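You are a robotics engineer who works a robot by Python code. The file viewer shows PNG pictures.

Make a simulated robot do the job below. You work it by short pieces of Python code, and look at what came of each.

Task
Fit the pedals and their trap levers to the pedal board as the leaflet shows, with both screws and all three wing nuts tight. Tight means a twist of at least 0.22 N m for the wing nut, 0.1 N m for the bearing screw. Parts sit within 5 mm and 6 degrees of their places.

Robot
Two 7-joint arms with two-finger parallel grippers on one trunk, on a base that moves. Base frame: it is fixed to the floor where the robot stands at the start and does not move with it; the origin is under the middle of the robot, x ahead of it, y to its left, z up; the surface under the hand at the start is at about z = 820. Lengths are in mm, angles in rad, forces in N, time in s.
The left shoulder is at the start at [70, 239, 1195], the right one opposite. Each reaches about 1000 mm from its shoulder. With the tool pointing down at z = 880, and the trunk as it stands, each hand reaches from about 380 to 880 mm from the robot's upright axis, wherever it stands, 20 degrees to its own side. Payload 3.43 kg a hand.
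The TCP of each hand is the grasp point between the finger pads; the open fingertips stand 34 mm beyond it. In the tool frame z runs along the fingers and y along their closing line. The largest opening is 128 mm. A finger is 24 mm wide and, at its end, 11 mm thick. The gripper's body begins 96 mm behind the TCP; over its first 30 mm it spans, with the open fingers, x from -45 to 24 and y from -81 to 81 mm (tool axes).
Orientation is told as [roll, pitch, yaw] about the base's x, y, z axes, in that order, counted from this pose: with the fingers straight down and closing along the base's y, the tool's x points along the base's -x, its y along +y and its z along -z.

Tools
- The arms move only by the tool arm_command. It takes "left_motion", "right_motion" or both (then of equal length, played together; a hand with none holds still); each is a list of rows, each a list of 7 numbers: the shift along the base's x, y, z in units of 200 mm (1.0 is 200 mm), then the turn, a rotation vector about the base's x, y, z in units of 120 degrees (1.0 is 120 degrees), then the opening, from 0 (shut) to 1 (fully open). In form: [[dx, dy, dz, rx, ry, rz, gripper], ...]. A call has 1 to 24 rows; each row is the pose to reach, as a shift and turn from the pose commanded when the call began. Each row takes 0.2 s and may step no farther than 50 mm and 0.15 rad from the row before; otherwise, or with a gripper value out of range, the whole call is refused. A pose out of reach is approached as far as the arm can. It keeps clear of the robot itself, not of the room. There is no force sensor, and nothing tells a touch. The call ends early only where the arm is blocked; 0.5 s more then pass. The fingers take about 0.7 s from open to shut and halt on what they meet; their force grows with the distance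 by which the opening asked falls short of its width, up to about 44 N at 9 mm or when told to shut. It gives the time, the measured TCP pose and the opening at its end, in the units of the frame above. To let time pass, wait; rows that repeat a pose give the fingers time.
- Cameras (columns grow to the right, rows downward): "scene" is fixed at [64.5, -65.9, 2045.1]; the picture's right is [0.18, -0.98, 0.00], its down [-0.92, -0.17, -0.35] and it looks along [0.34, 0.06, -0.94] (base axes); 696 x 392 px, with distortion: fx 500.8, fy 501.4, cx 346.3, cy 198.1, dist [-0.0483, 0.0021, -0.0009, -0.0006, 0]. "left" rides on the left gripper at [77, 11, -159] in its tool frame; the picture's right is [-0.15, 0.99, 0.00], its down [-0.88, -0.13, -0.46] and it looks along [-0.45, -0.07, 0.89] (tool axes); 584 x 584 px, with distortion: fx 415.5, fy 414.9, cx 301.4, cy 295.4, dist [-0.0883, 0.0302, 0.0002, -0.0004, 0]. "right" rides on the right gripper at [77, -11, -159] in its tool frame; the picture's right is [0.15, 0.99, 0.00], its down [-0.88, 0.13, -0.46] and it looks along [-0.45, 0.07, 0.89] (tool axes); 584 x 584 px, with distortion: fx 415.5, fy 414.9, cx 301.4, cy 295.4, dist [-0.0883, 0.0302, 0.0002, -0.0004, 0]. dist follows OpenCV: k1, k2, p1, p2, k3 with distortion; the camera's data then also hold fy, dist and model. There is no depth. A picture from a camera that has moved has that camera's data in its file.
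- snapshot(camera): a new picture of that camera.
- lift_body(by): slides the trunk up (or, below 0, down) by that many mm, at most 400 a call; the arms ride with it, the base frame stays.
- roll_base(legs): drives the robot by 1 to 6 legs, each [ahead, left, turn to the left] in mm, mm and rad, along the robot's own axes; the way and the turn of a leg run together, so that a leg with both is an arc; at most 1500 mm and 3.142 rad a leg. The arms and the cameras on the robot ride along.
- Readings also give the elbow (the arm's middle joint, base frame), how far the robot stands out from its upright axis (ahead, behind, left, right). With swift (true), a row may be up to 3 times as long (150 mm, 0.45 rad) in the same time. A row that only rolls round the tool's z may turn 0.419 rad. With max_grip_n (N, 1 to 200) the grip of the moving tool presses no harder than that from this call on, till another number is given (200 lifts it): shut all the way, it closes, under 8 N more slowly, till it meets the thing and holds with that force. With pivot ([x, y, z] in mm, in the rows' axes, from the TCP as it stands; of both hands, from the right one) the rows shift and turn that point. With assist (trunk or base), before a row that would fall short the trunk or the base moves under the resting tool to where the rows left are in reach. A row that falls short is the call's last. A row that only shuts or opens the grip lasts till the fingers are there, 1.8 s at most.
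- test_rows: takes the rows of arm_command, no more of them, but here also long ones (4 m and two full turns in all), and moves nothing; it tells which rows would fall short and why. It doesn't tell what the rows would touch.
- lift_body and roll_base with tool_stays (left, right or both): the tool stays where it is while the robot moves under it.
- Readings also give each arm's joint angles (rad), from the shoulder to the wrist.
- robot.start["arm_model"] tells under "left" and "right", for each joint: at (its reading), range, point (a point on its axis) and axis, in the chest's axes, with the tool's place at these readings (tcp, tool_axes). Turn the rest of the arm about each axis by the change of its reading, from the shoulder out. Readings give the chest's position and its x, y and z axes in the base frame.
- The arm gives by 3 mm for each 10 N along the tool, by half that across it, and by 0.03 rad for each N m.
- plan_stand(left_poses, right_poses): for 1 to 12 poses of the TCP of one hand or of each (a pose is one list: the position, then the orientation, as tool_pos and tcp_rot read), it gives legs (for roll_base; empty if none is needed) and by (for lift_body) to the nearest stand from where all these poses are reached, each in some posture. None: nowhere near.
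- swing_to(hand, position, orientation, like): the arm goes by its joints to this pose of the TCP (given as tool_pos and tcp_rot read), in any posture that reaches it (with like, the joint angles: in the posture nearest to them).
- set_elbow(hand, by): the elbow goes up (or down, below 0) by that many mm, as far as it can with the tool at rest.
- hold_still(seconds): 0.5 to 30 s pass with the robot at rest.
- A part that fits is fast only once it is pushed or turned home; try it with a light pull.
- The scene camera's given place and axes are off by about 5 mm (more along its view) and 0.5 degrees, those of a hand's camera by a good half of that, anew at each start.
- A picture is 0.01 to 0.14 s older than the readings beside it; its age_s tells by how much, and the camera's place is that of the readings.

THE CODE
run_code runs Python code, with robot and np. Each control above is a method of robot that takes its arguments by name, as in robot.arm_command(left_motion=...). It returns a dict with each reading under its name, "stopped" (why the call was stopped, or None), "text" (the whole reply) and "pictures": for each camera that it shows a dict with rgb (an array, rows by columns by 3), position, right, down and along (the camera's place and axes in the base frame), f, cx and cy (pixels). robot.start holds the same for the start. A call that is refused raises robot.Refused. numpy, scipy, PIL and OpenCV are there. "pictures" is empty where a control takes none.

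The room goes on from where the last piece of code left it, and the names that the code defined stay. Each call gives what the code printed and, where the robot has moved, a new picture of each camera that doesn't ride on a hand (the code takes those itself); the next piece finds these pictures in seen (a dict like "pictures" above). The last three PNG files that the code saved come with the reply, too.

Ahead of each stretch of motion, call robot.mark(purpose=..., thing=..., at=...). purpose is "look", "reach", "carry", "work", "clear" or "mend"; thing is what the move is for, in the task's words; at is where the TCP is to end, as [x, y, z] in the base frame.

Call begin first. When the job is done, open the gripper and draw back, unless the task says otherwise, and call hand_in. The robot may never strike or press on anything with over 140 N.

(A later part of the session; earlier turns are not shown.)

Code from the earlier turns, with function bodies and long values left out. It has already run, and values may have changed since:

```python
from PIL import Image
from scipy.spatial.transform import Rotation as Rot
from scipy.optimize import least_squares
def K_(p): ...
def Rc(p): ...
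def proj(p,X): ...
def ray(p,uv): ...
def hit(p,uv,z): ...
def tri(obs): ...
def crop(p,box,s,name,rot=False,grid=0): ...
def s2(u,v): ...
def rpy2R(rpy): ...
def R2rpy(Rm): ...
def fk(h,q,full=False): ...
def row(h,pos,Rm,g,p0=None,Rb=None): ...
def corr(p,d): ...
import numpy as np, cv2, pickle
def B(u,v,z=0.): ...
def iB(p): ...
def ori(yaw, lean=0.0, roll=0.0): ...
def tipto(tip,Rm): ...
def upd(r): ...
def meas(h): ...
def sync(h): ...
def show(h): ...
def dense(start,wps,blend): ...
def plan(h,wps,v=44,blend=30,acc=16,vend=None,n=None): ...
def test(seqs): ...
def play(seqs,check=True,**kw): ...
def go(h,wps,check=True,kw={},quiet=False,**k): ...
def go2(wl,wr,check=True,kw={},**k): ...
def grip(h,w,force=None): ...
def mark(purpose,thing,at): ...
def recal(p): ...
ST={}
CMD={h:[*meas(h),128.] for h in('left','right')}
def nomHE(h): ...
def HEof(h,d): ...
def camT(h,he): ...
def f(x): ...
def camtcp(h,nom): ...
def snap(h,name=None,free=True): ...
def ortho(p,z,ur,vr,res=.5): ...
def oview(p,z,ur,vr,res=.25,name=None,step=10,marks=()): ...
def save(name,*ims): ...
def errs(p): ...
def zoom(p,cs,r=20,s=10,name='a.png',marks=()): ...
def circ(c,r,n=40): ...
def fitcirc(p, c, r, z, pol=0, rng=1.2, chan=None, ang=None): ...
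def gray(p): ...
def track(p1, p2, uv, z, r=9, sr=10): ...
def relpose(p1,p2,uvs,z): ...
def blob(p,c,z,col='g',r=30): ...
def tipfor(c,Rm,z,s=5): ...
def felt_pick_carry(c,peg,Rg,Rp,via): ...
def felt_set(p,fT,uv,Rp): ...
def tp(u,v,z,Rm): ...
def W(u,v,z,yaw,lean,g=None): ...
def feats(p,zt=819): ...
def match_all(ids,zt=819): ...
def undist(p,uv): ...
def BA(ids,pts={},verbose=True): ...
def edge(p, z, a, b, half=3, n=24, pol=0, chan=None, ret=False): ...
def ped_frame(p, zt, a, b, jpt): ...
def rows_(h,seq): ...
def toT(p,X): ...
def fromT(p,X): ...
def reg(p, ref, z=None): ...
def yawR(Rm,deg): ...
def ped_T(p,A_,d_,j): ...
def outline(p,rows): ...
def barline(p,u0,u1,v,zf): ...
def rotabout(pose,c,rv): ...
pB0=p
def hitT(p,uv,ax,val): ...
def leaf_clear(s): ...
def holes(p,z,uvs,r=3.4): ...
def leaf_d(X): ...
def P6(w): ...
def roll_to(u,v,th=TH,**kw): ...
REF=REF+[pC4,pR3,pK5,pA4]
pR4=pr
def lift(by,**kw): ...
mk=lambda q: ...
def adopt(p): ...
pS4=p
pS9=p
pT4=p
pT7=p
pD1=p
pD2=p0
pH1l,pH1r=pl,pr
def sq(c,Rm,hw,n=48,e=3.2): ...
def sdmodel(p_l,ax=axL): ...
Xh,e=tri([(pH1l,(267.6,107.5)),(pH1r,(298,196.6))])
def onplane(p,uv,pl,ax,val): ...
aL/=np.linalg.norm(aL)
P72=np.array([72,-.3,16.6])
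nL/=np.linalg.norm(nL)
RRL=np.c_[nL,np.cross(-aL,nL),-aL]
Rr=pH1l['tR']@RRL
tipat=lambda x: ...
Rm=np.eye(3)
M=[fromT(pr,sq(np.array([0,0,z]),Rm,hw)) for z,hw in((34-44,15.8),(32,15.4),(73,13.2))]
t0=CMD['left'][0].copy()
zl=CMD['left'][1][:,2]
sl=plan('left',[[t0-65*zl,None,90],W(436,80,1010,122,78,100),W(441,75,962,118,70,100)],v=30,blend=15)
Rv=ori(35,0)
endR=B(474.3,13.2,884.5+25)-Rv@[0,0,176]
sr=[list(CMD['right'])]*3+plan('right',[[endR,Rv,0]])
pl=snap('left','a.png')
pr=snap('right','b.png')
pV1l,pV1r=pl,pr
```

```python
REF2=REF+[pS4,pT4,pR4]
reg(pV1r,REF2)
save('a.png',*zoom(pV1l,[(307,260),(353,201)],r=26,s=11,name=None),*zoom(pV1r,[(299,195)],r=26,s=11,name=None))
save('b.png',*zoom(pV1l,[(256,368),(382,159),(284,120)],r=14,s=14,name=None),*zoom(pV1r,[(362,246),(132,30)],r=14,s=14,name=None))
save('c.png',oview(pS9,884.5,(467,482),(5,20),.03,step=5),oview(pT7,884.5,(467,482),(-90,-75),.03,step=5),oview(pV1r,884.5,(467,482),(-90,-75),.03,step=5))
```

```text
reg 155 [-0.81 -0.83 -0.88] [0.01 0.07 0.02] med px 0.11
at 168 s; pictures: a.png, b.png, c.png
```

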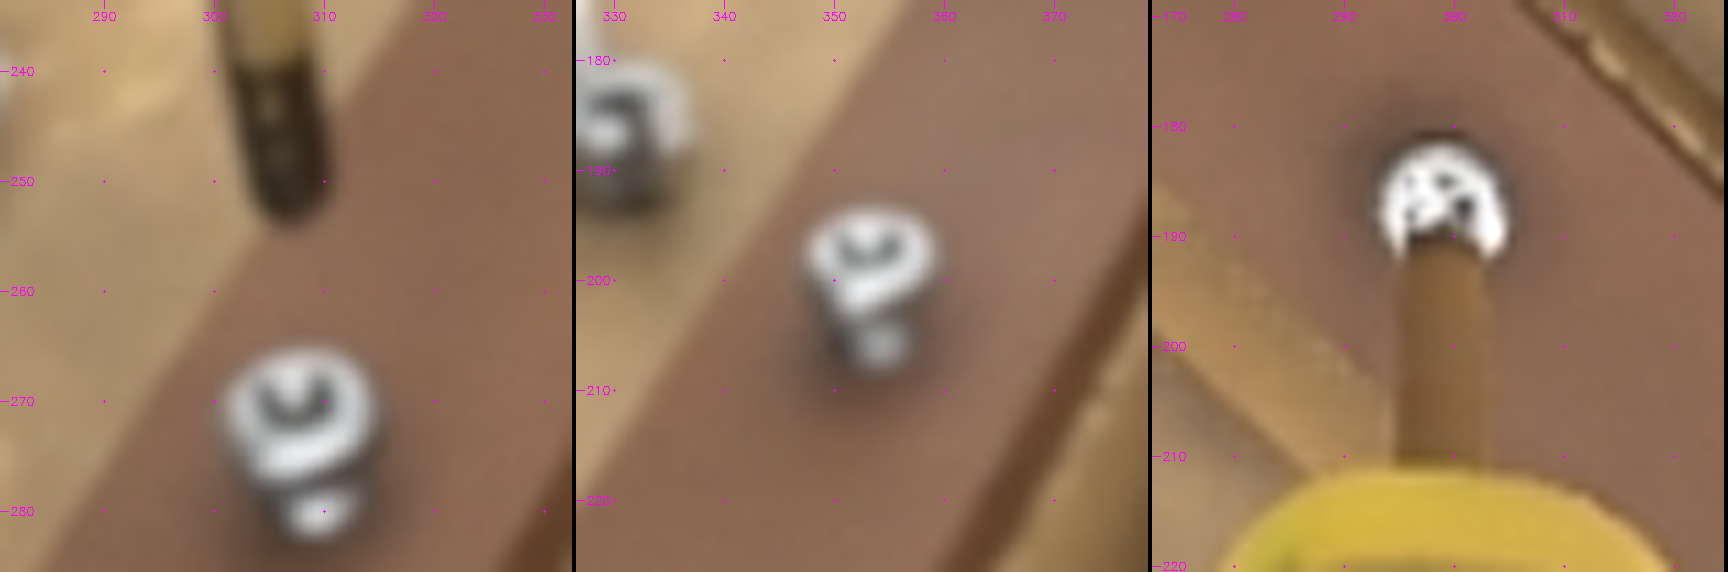

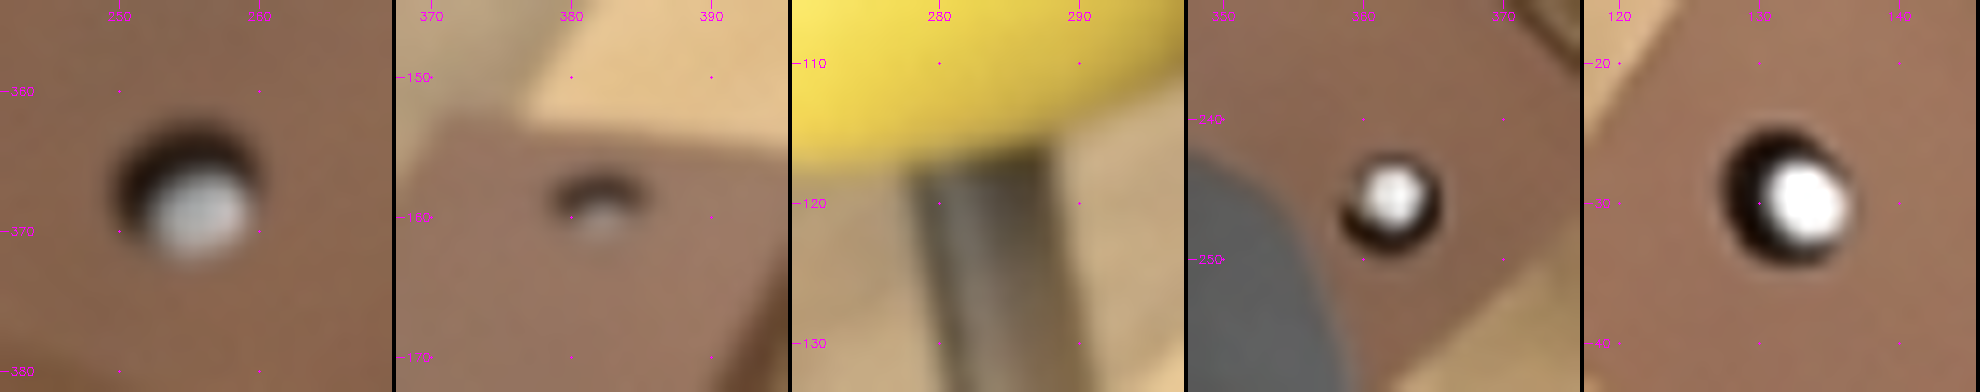

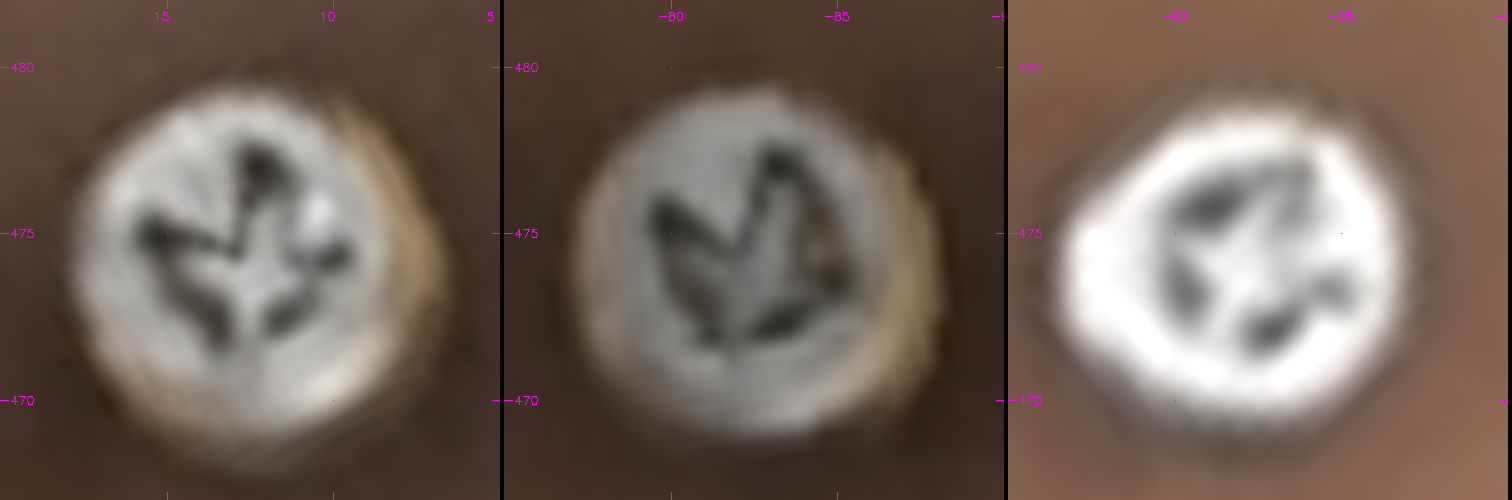

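```python
def regpts(p,X,U,sp=1.5,sr=.003):
    X=np.array(X);U=np.array(U)
    def mk(d):
        q=dict(p);q['tp']=p['tp']+d[:3];q['tR']=Rot.from_rotvec(d[3:]).as_matrix()@p['tR'];return recal(q)
    so=least_squares(lambda d:np.r_[((proj(mk(d),X)-U)/.35).ravel(),d[:3]/sp,d[3:]/sr],np.zeros(6),x_scale=[1,1,1,.003,.003,.003])
    q=mk(so.x);print('regpts',iB(so.x[:3]),iB(so.x[3:]*57.3),(proj(q,X)-U).ravel());p.update(q)
E1=hit(pV1r,(362,246.2),876.1);E2=hit(pV1r,(132,29.7),876.1);print(iB(E1),iB(E2))
regpts(pV1l,[E1,E2],[(255,367.2),(382.2,159.2)])
for nm,o in {'head1':[(pV1l,(307.6,269.6)),(pV1r,(299,187.3))],'head2':[(pV1l,(353.2,197)),(pV1r,proj(pV1r,B(474.4,-82.3,884.5))[0])],'tip':[(pV1l,(307,253)),(pV1r,(299.2,192))],'band':[(pV1l,(305.3,237.5)),(pV1r,(299.2,195))],'rodM':[(pV1l,s2(910,402)),(pV1r,s2(681,117))]}.items():
    X,e=tri(o);print(nm,iB(X),e,toT(pV1r,X))
print('shaft in right view',hitT(pV1r,(298.9,210),2,90),hitT(pV1r,(299.2,195),2,165))
for uv in[(283.5,119.5),(305.3,237.5)]: print('left view',onplane(pV1l,uv,pV1r,1,0.3))
```

```text
[474.82  94.82 876.1 ] [ 474.04 -164.83  876.1 ]
regpts [-0.74  1.91 -1.34] [0.01 0.03 0.08] [ 0.04  0.1  -0.06 -0.03]
head1 [474.04  12.57 885.96] [0.22, 0.22] [ -0.78   0.21 197.81]
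head2 [474.14 -82.19 885.62] [0.08, 0.08] [ 53.49 -77.47 198.25]
tip [473.23  12.55 902.38] [0.71, 0.71] [ -0.1    0.65 181.39]
band [472.72  12.06 916.05] [0.65, 0.65] [  0.6    0.52 167.72]
rodM [384.41 -33.97 929.89] [0.27, 0.27] [ 99.35  13.45 153.91]
shaft in right view [ 9.07 -1.13 90.  ] [  0.6    0.28 165.  ]
left view [ 0.37  0.3  85.54]
left view [  1.25   0.3  168.17]
at 168 s; pictures: none, as the robot has not moved
```

```python
adopt(pV1r)
bitT=np.array([1.2,.4,181.5]);H1=B(474.1,12.6,885.8);H2=B(474.2,-82.2,885.7)
def roll_seq(h,ang,dz=0,piv=None,step=.40,g=None,shift=np.zeros(3)):
    # turn about the vertical through the tool point piv by ang (deg), sinking by dz
    p0,Rm,g0=CMD[h];piv=np.zeros(3) if piv is None else piv;c=p0+Rm@piv;A=abs(np.radians(ang));N=1
    prof=lambda N:np.minimum(step,np.minimum(.17*(np.arange(N)+1),.13+.17*(N-1-np.arange(N))))
    while prof(N).sum()<A:N+=1
    s=np.cumsum(prof(N))/prof(N).sum();out=[]
    for a in s:
        Rn=yawR(Rm,ang*a);out.append([c+shift*a+[0,0,dz*a]-Rn@piv,Rn,g0 if g is None else g])
    return out
Rv=ori(-10,0);endR=H1+[0,0,2]-Rv@bitT
mark('work','bearing screw',endR-[0,0,6])
go('right',[[endR,Rv,0]])
def look2(name='a.png',hd=H1,r=22):
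    pr=snap('right',free=False);errs(pr);reg(pr,REF2);pl=dict(robot.snapshot(camera='left')['pictures']['left']);q=dict(pV1l);q['rgb']=pl['rgb']
    tip=fromT(pr,bitT);print('tip',iB(tip),'yaw',np.degrees(np.arctan2(*iB(-pr['tR'][:,0])[[1,0]])).round(1),'j7',ST['right_joint angles'][6])
    save(name,*zoom(q,[proj(q,hd)[0]],r=r,s=14,name=None,marks=[proj(q,tip)[0],proj(q,circ(hd,4.2))]),*zoom(pr,[proj(pr,hd)[0]],r=r,s=14,name=None,marks=[proj(pr,tip)[0],proj(pr,circ(hd,4.2))]))
    return pr,q
pr,q=look2()
```

```text
right tcp [ 465.1  100.8 1071.1] tipB [ 475.76   12.22 1037.1 ] err [0.46 0.38 1.8 ] [-0.11 -0.06  0.05] w 31.0 q [ 1.52  0.18 -1.55  1.39 -1.63  1.57 -1.75] elb [369.1, -227.9, 1311.4] t 169.8
read-cmd [0.53 0.29 1.8 ] cam-cmd [-0.02  0.25  0.06] rot [-0.15 -0.   -0.02]
reg 153 [ 0.16  0.6  -0.26] [0.03 0.   0.  ] med px 0.08
tip [474.52  13.09 888.47] yaw -10.0 j7 -1.751
at 170 s; pictures: scene, a.png
```

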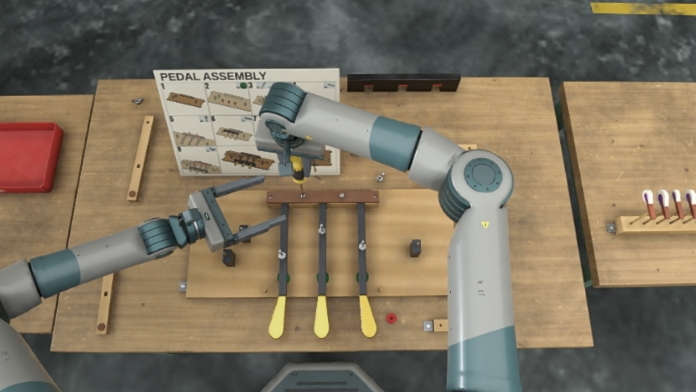

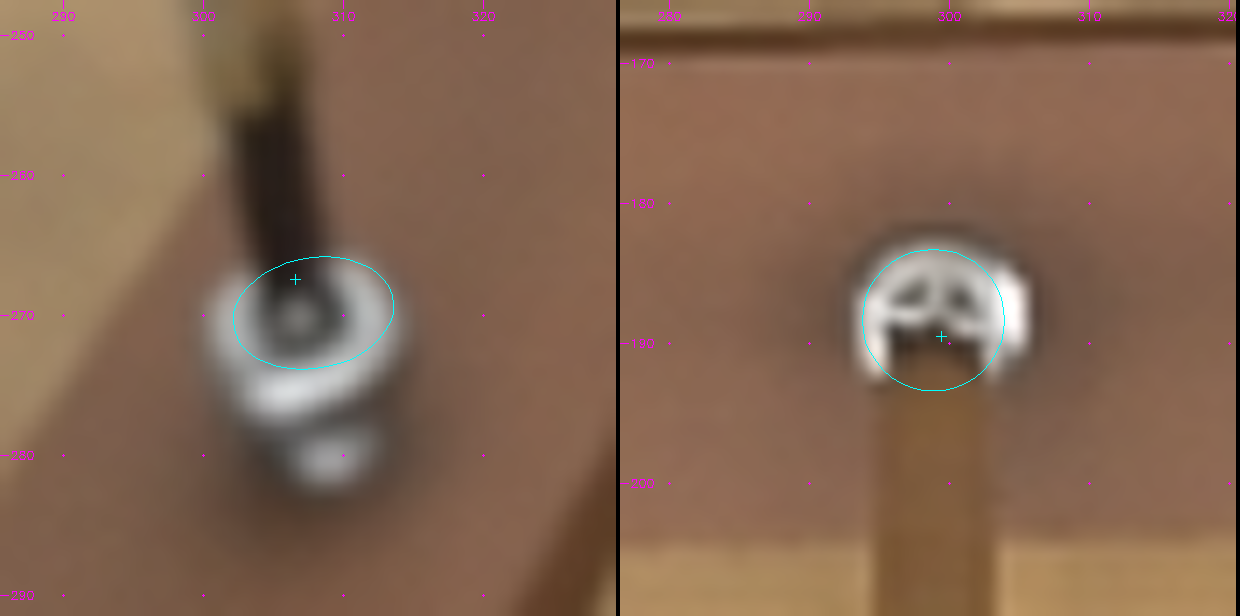

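```python
t0=CMD['right'][0].copy()
go('right',[[t0+B(-.2,-.2,-8.5),None,0]],v=4)
pr,q=look2();print('cmd tip z',(CMD['right'][0]+CMD['right'][1]@bitT)[2])
```

```text
right tcp [ 465.5  100.8 1067.4] tipB [ 476.28   12.05 1033.4 ] err [1.02 0.62 6.6 ] [-0.23 -0.29 -0.  ] w 31.0 q [ 1.51  0.18 -1.55  1.39 -1.64  1.57 -1.75] elb [372.2, -225.2, 1307.2] t 170.8
read-cmd [1.12 0.42 6.6 ] cam-cmd [0.69 1.27 5.57] rot [-0.25 -0.25 -0.1 ]
reg 153 [-1.2   0.59 -1.18] [0.05 0.05 0.02] med px 0.1
tip [474.25  13.2  884.2 ] yaw -10.1 j7 -1.751
cmd tip z 879.3
at 171 s; pictures: scene, a.png
```

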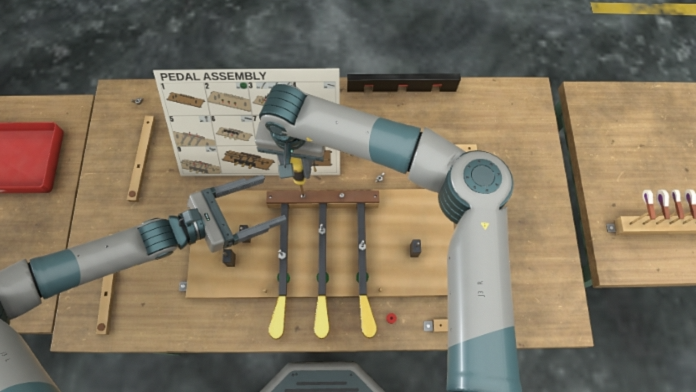

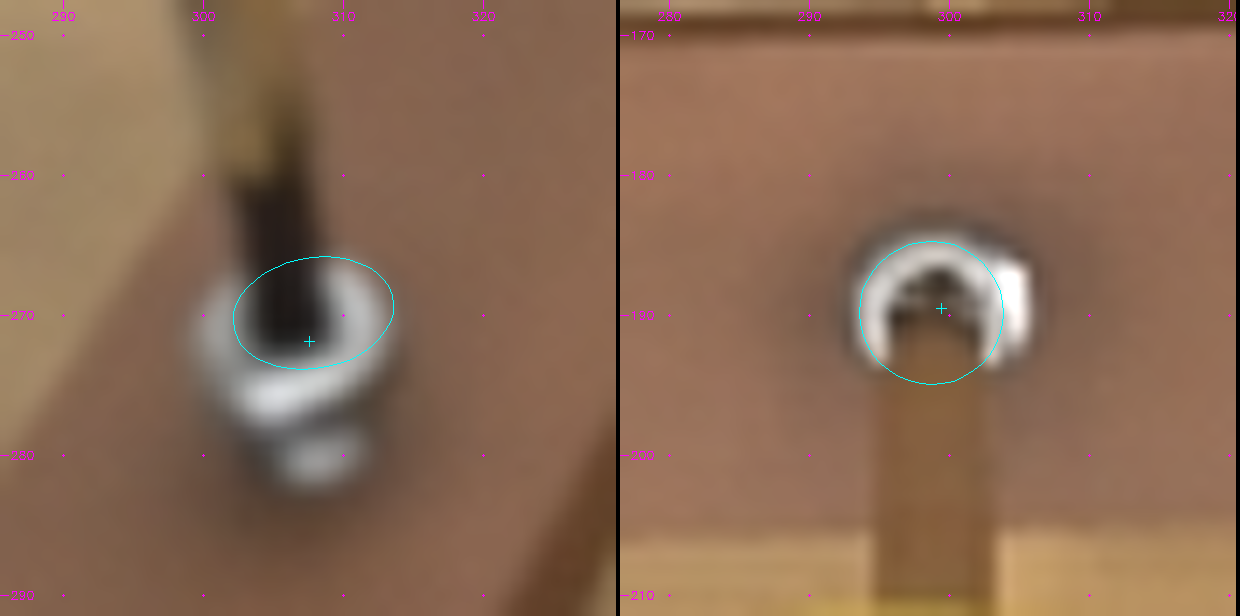

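```python
def band(q):
    # re-register the resting left camera on the cap's end holes
    for it in range(1):
        U=[]
        for uv in[(255,367.2),(382.2,159.2)]:
            x,y=int(uv[0]),int(uv[1]);a=pV1l['rgb'][y-12:y+13,x-12:x+13];b=q['rgb'][y-18:y+19,x-18:x+19]
            a=cv2.resize(a,None,fx=8,fy=8,interpolation=cv2.INTER_CUBIC);b=cv2.resize(b,None,fx=8,fy=8,interpolation=cv2.INTER_CUBIC)
            m=cv2.matchTemplate(b,a,cv2.TM_CCOEFF_NORMED);i,j=np.unravel_index(m.argmax(),m.shape);U.append(np.array(uv)+[j/8-6,i/8-6])
    import io,contextlib
    with contextlib.redirect_stdout(io.StringIO()): regpts(q,[E1,E2],U)
    return q
def look2(name='a.png',hd=H1,r=22):
    pr=snap('right',free=False);errs(pr);reg(pr,REF2);pl=dict(robot.snapshot(camera='left')['pictures']['left']);q=dict(pV1l);q['rgb']=pl['rgb'];band(q)
    tip=fromT(pr,bitT);print('tip',iB(tip),'yaw',np.degrees(np.arctan2(*iB(-pr['tR'][:,0])[[1,0]])).round(1),'j7',ST['right_joint angles'][6],'cmdz',(CMD['right'][0]+CMD['right'][1]@bitT)[2].round(2))
    ims=zoom(q,[proj(q,hd)[0]],r=r,s=14,name=None,marks=[proj(q,tip)[0],proj(q,circ(hd,4.2)),proj(q,circ(np.r_[hd[:2],876.1],5.1))])+zoom(pr,[proj(pr,hd)[0]],r=r,s=14,name=None,marks=[proj(pr,tip)[0],proj(pr,circ(hd,4.2))])
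    save(name,*ims);return pr,q
sq_=roll_seq('right',-268,-.6,bitT);print(len(sq_))
try: r=play({'right':sq_})
except robot.Refused as e: print('refused',e)
show('right');pr,q=look2()
```

```text
14
right tcp [ 464.9  101.1 1065.4] tipB [ 475.48   12.78 1031.4 ] err [ 1.29 -0.68  5.2 ] [0.22 0.24 0.07] w 31.0 q [ 1.41  0.16 -1.38  1.39 -1.76  1.7   2.91] elb [366.1, -221.9, 1265.0] t 174.0
read-cmd [ 1.14 -0.91  5.2 ] cam-cmd [0.61 0.64 5.19] rot [0.2  0.12 0.06]
reg 153 [-0.26 -0.68 -0.02] [-0.03  0.06  0.18] med px 0.14
tip [473.97  12.1  883.87] yaw 82.2 j7 2.906 cmdz 878.7
at 174 s; pictures: scene, a.png
```

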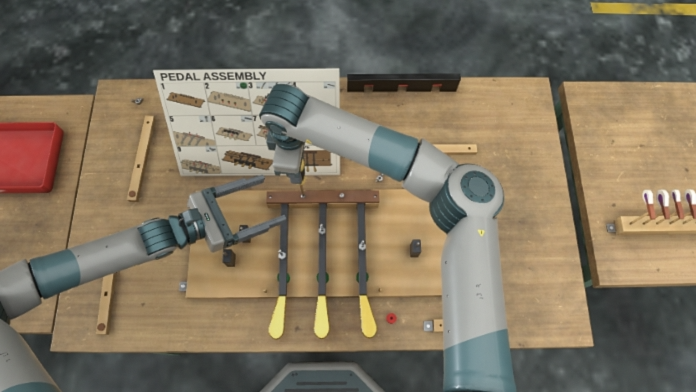

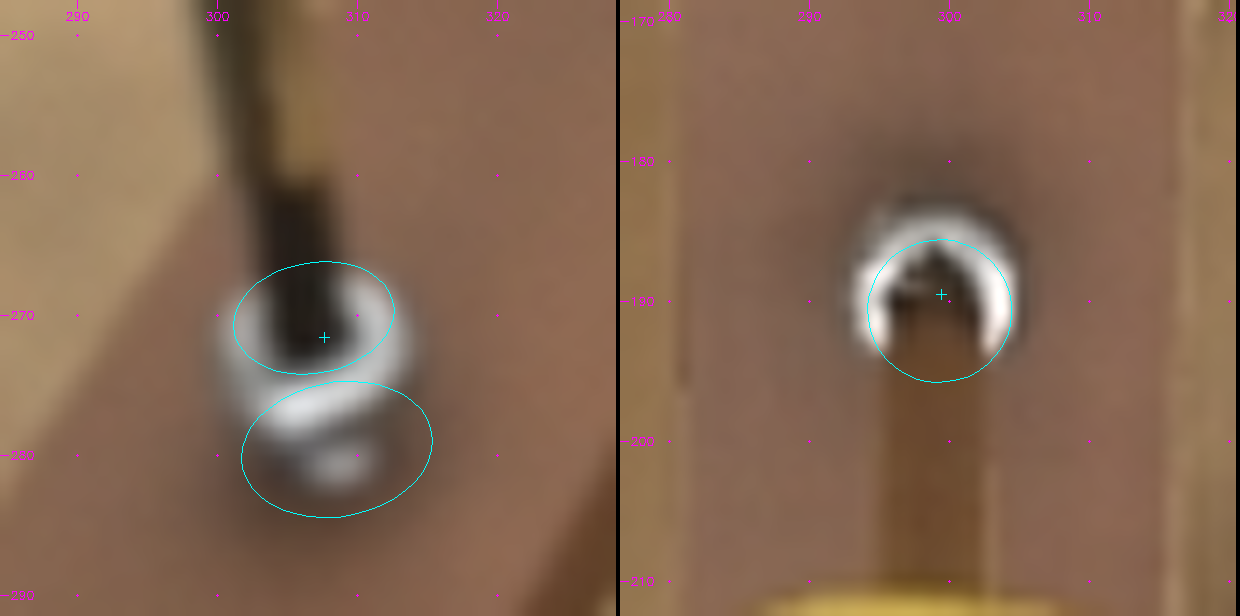

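```python
def dzs(h,dzl,start=None):
    p0,Rm,g=CMD[h] if start is None else start
    return [[p0+[0,0,d],Rm,g] for d in dzl]
def with_start(h,start,fn):
    keep=CMD[h];CMD[h]=list(start)
    try: return fn()
    finally: CMD[h]=keep
def back_and_seat(ang=275,up=9.5):
    a=dzs('right',[up*.6,up]);b=with_start('right',a[-1],lambda:roll_seq('right',ang,0,bitT));c=dzs('right',[0,-up*.5,-up],b[-1])
    return play({'right':a+b+c},check=False)
def stroke(ang=275,dz=-.75):
    return play({'right':roll_seq('right',-ang,dz,bitT)},check=False)
back_and_seat();pr,q=look2('a.png')
stroke();pr,q=look2('b.png')
```

```text
read-cmd [0.34 0.82 5.6 ] cam-cmd [ 0.95 -0.24  4.97] rot [-0.04 -0.03 -0.19]
reg 160 [-0.13  0.54 -0.39] [ 0.04  0.01 -0.01] med px 0.1
tip [474.48  13.22 883.59] yaw -3.2 j7 -1.874 cmdz 878.7
read-cmd [-0.35  0.39  5.65] cam-cmd [0.74 1.04 4.51] rot [ 0.23  0.15 -0.  ]
reg 146 [ 0.15 -1.48  0.11] [-0.04  0.01  0.19] med px 0.15
tip [473.72  12.25 883.14] yaw 82.2 j7 2.906 cmdz 877.95
at 182 s; pictures: scene, a.png, b.png
```

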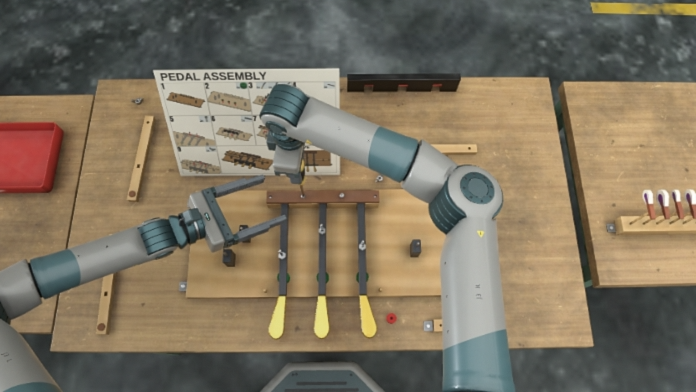

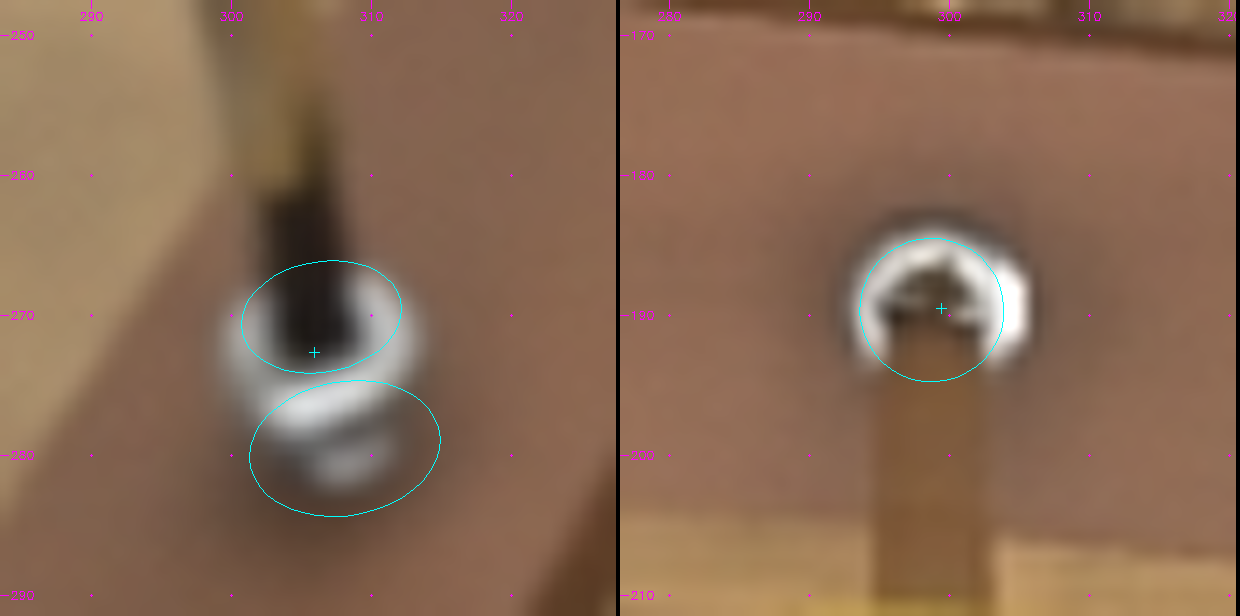

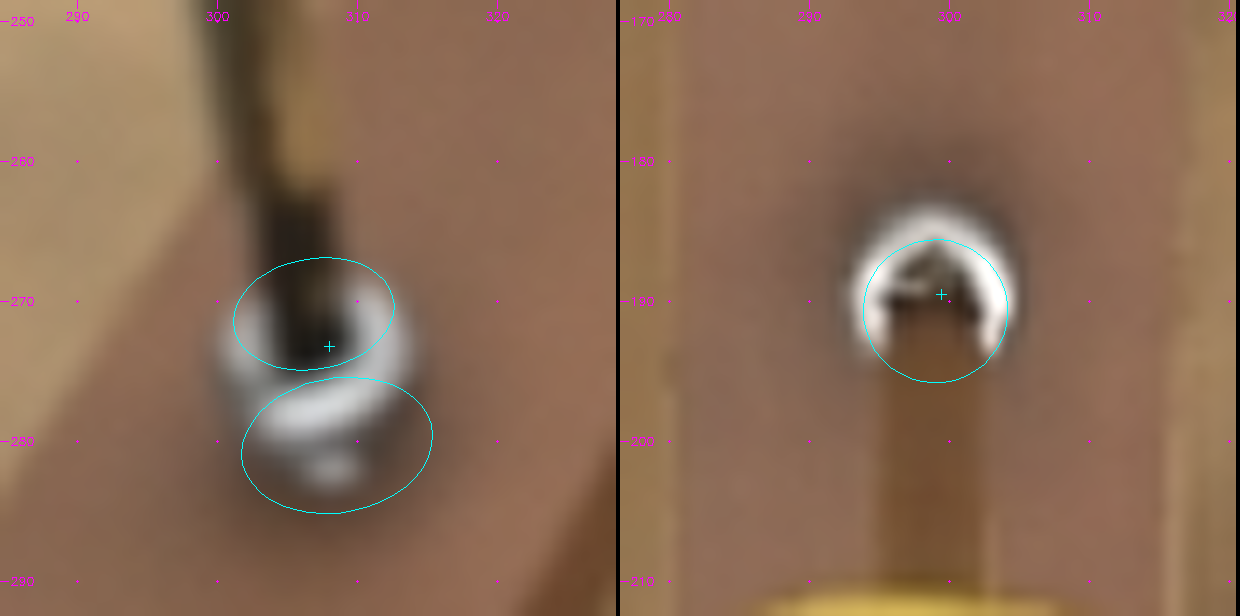

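```python
def yawof(p): return np.degrees(np.arctan2(*iB(-p['tR'][:,0])[[1,0]]))
def cycle(hd,n,name='a.png'):
    global zlast
    ims=[]
    for i in range(n):
        back_and_seat();stroke();pr,q=look2('t.png',hd);z=fromT(pr,bitT)[2];print('  descent',round(zlast-z,2));ims.append(np.array(Image.open('t.png'))[:,:620]);ok=.45<zlast-z<1.1;zlast=z
        if not ok: break
    save(name,*ims);return pr,q
zlast=fromT(pr,bitT)[2]
pr,q=cycle(H1,3)
```

```text
read-cmd [-0.16  0.86  5.4 ] cam-cmd [1.02 0.67 5.81] rot [0.31 0.27 0.11]
reg 138 [ 0.38 -1.87 -0.38] [-0.03  0.04  0.1 ] med px 0.15
tip [473.71  12.19 882.43] yaw 82.2 j7 2.902 cmdz 877.2
  descent 0.71
read-cmd [1.2  0.5  5.35] cam-cmd [0.95 0.61 3.78] rot [0.35 0.13 0.08]
reg 148 [-0.61 -1.69  0.47] [-0.03  0.08  0.13] med px 0.12
tip [473.7   12.25 881.49] yaw 82.2 j7 2.901 cmdz 876.45
  descent 0.94
read-cmd [ 0.87 -0.15  5.1 ] cam-cmd [-0.05  0.16  4.78] rot [0.34 0.23 0.04]
reg 134 [ 0.16 -1.18  0.14] [-0.01  0.07  0.14] med px 0.13
tip [473.52  12.28 880.78] yaw 82.2 j7 2.892 cmdz 875.7
  descent 0.7
at 204 s; pictures: scene, t.png, a.png
```

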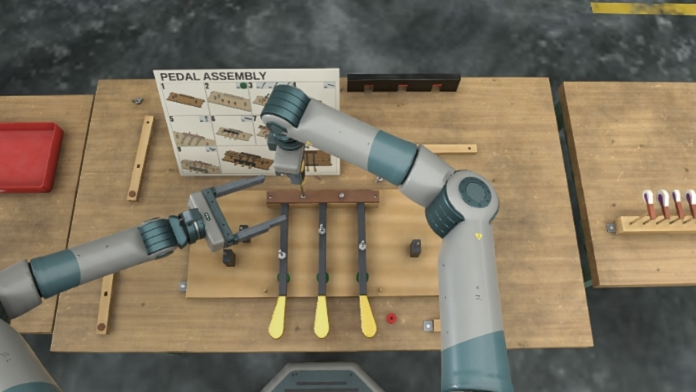

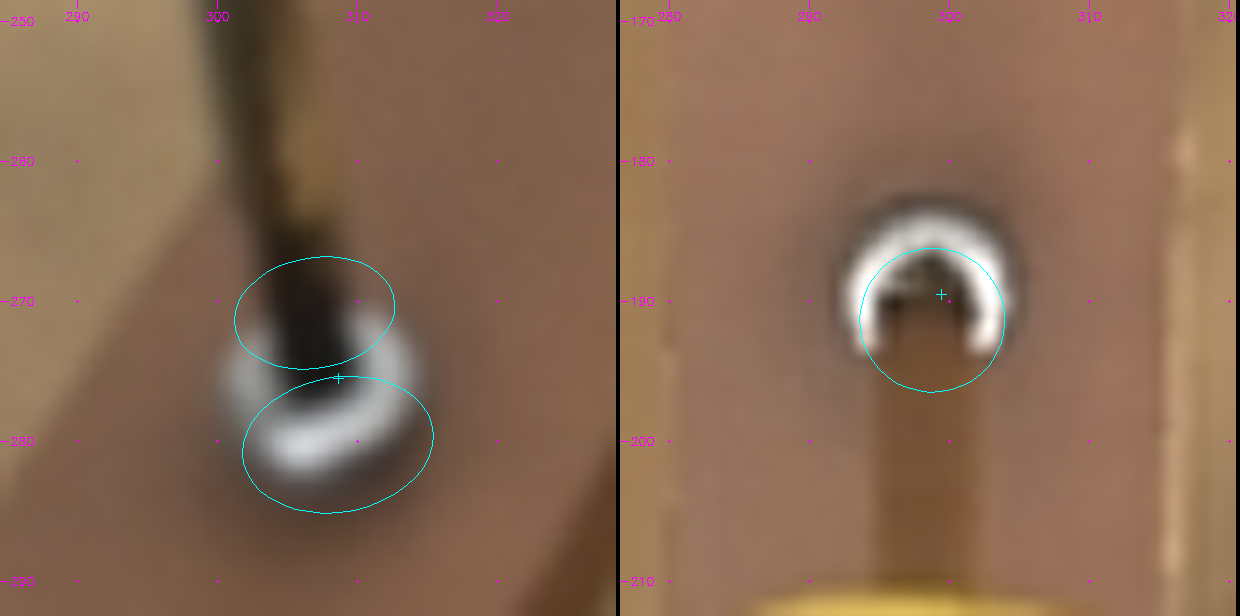

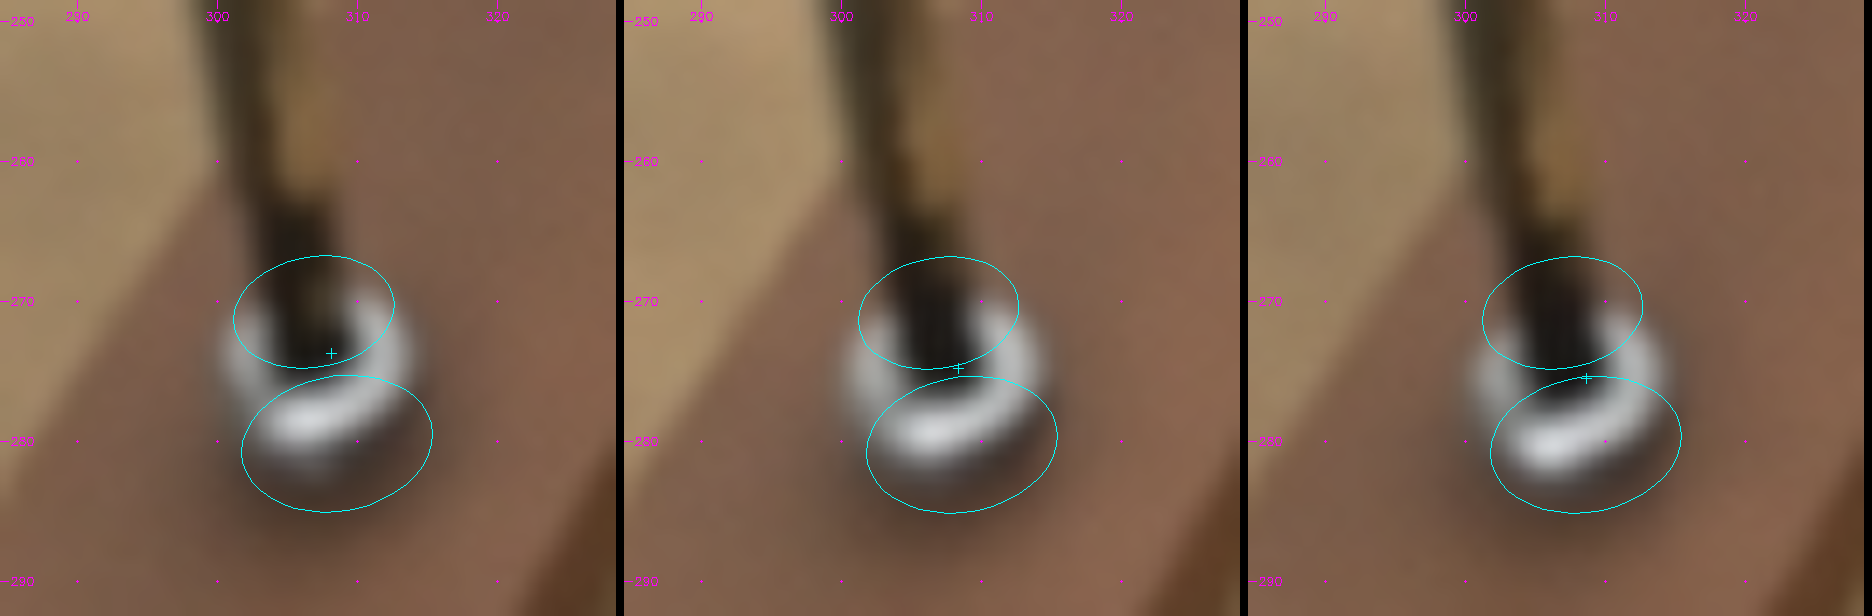

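```python
def tmatch(ref,cur,uv,r=12,sr=8):
    x,y=int(uv[0]),int(uv[1]);f=lambda im:cv2.resize(im,None,fx=6,fy=6,interpolation=cv2.INTER_CUBIC)
    m=cv2.matchTemplate(f(cur['rgb'][y-r-sr:y+r+sr+1,x-r-sr:x+r+sr+1]),f(ref['rgb'][y-r:y+r+1,x-r:x+r+1]),cv2.TM_CCOEFF_NORMED);i,j=np.unravel_index(m.argmax(),m.shape);return np.array([j/6-sr,i/6-sr])
import io,contextlib
def mon(hd):
    with contextlib.redirect_stdout(io.StringIO()): pr,q=look2('t.png',hd)
    cy=np.degrees(np.arctan2(*iB(-CMD['right'][1][:,0])[[1,0]]));lag=(yawof(pr)-cy+180)%360-180;z=fromT(pr,bitT)[2];tw=tmatch(pV1r,pr,(304,262))
    print('cmd yaw %.0f lag %.2f tipz %.2f press %.1f w %.1f handle px'%(cy,lag,z,z-(CMD['right'][0]+CMD['right'][1]@bitT)[2],ST['right_grip_width']),tw,'j7',ST['right_joint angles'][6]);return pr,q,lag,z,tw
def careful(hd,parts=3,tot=275):
    ims=[];z0=None
    for i in range(parts):
        stroke(tot/parts,-.75/parts*tot/275);pr,q,lag,z,tw=mon(hd);ims.append(np.array(Image.open('t.png')))
        if lag>.5 or abs(tw[0])>1.2 or (z0 is not None and z>z0+.6): print('resistance');break
        z0=z
    Image.fromarray(np.vstack([np.hstack([m[:,:620] for m in ims]),np.hstack([m[:,620:] for m in ims])])).save('a.png');return pr,q
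mon(H1);back_and_seat();mon(H1);pr,q=careful(H1)
```

```text
cmd yaw 82 lag 0.18 tipz 880.79 press 5.1 w 31.0 handle px [0.33 0.  ] j7 2.892
cmd yaw -3 lag 0.07 tipz 880.16 press 4.5 w 31.0 handle px [0.33 0.  ] j7 -1.876
cmd yaw -95 lag 0.10 tipz 881.06 press 5.6 w 31.0 handle px [ 0.17 -0.67] j7 -0.279
cmd yaw 174 lag 0.21 tipz 879.44 press 4.2 w 31.0 handle px [0.33 0.  ] j7 1.307
cmd yaw 82 lag 0.33 tipz 880.18 press 5.2 w 31.0 handle px [0.33 0.  ] j7 2.885
resistance
at 214 s; pictures: scene, t.png, a.png
```

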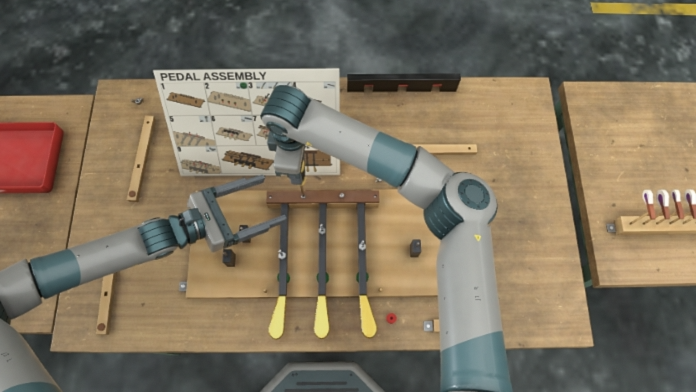

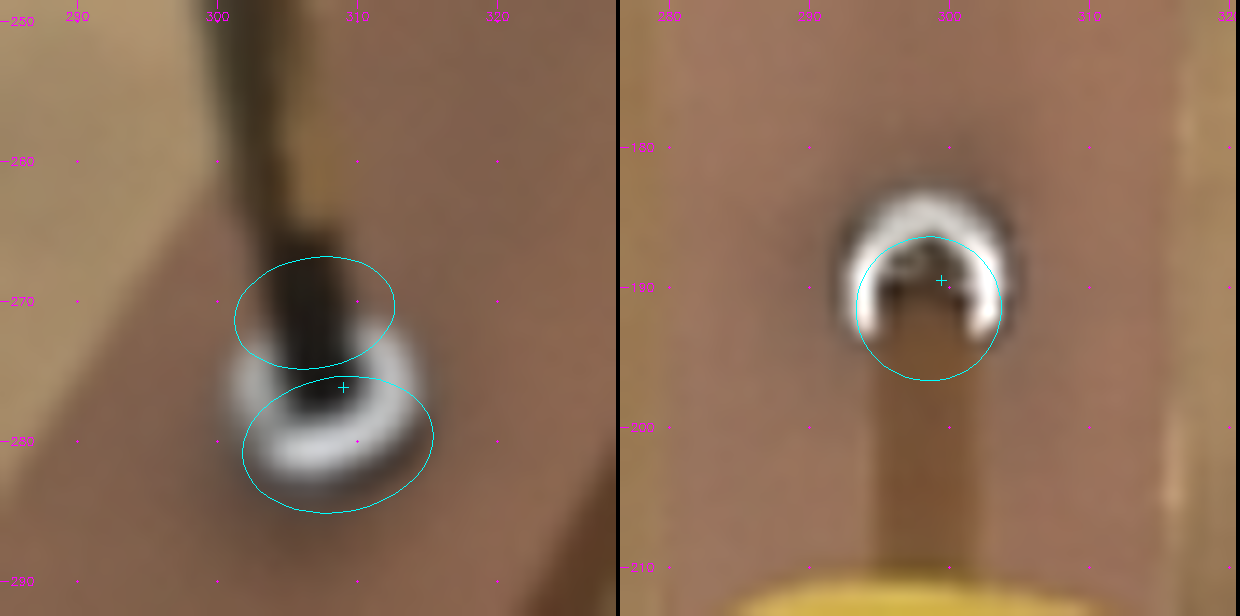

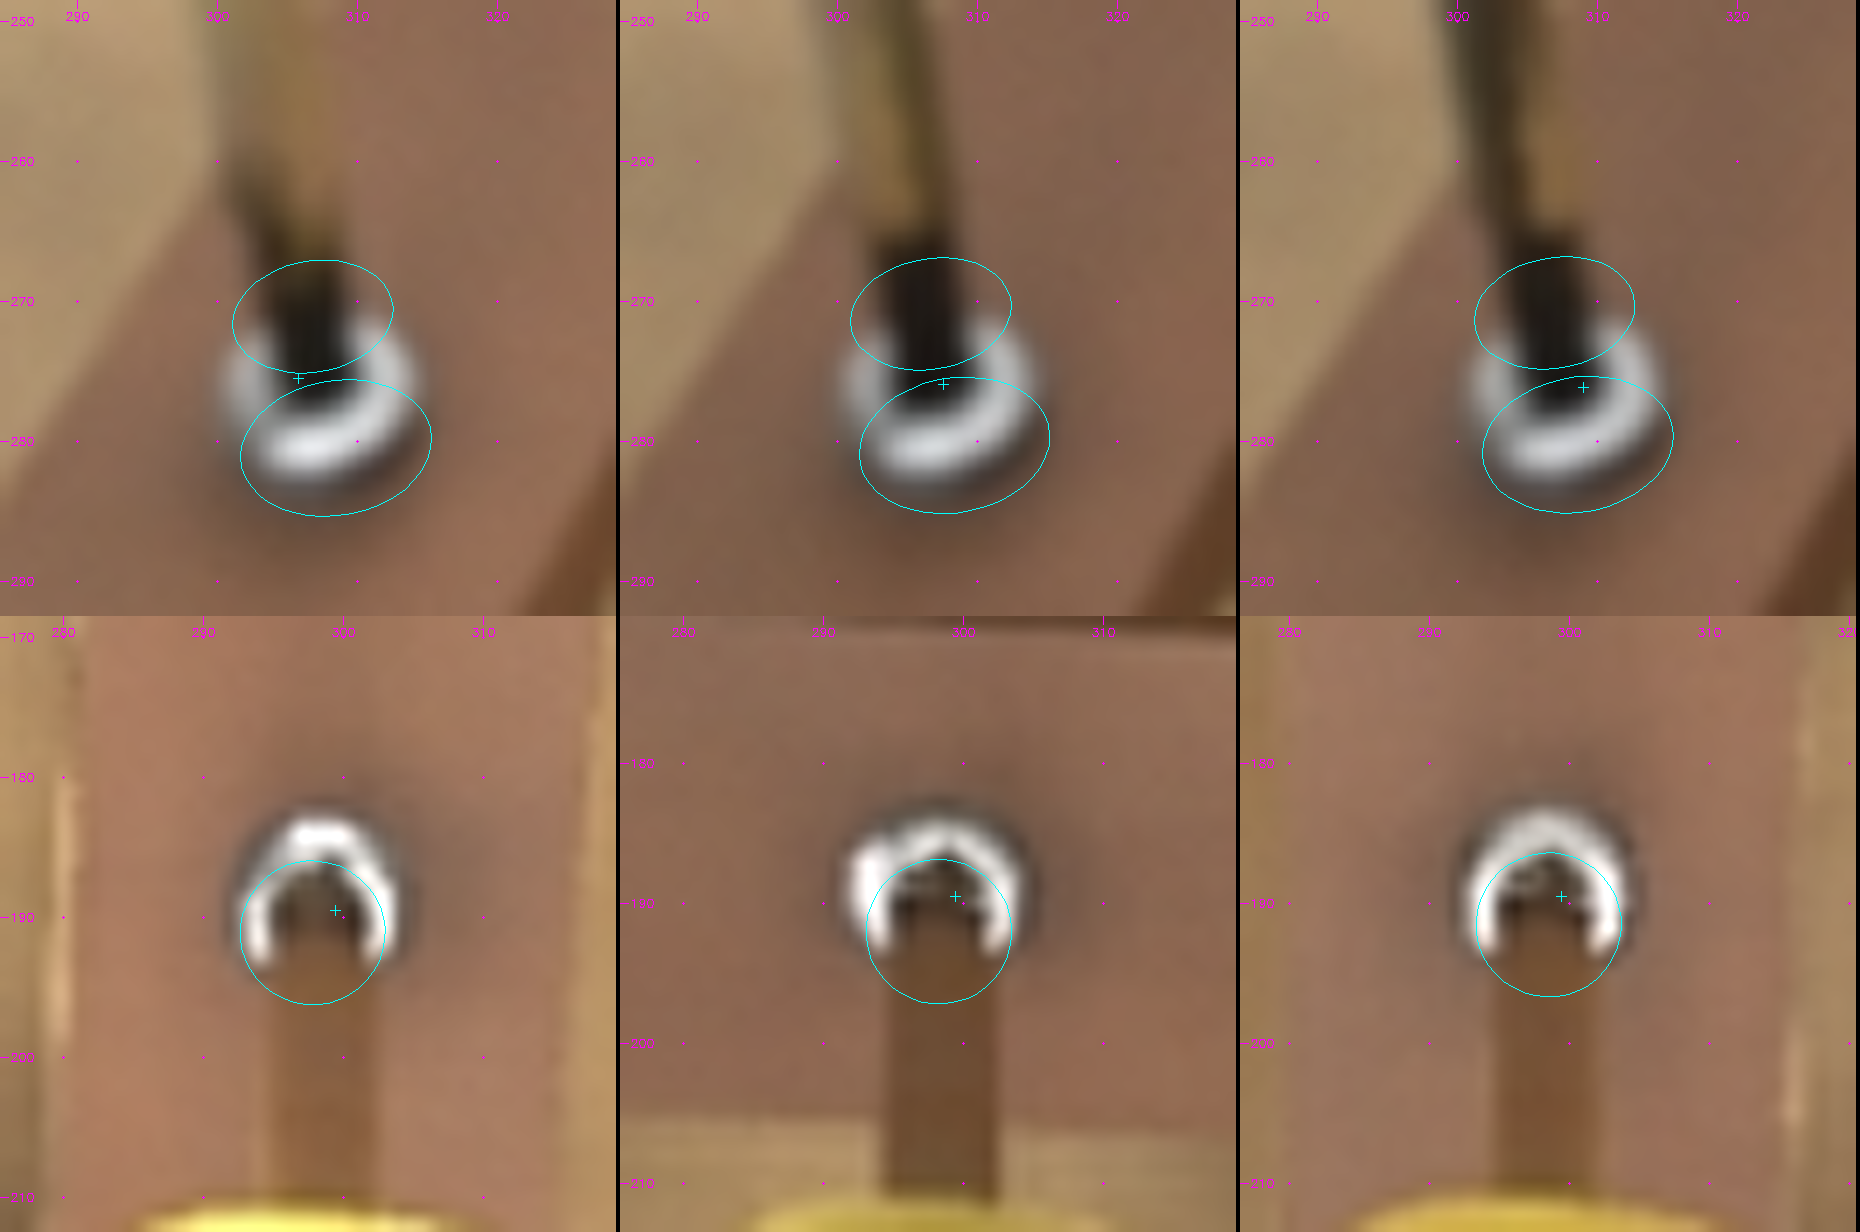

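```python
def careful(hd,parts=5,tot=275,lagmax=.55):
    ims=[]
    for i in range(parts):
        stroke(tot/parts,-.75/parts*tot/275);pr,q,lag,z,tw=mon(hd);ims.append(np.array(Image.open('t.png'))[100:520])
        if lag>lagmax or abs(tw[0])>1.2: print('resistance');break
    Image.fromarray(np.vstack([np.hstack([m[:,130:490] for m in ims]),np.hstack([m[:,750:1110] for m in ims])])).save('a.png');return pr,q
back_and_seat();mon(H1);pr,q=careful(H1)
```

```text
cmd yaw -3 lag -0.13 tipz 880.02 press 5.1 w 31.0 handle px [0.33 0.  ] j7 -1.873
cmd yaw -58 lag 0.07 tipz 879.21 press 4.4 w 31.0 handle px [ 0.17 -0.33] j7 -0.918
cmd yaw -113 lag 0.15 tipz 879.74 press 5.1 w 31.0 handle px [ 0.17 -0.5 ] j7 0.038
cmd yaw -168 lag 0.31 tipz 878.84 press 4.3 w 31.0 handle px [ 0.   -0.17] j7 0.988
cmd yaw 137 lag 0.50 tipz 879.66 press 5.3 w 31.0 handle px [ 0.33 -0.17] j7 1.934
cmd yaw 82 lag 1.06 tipz 879.62 press 5.4 w 31.0 handle px [0.5 0. ] j7 2.876
resistance
at 225 s; pictures: scene, t.png, a.png
```

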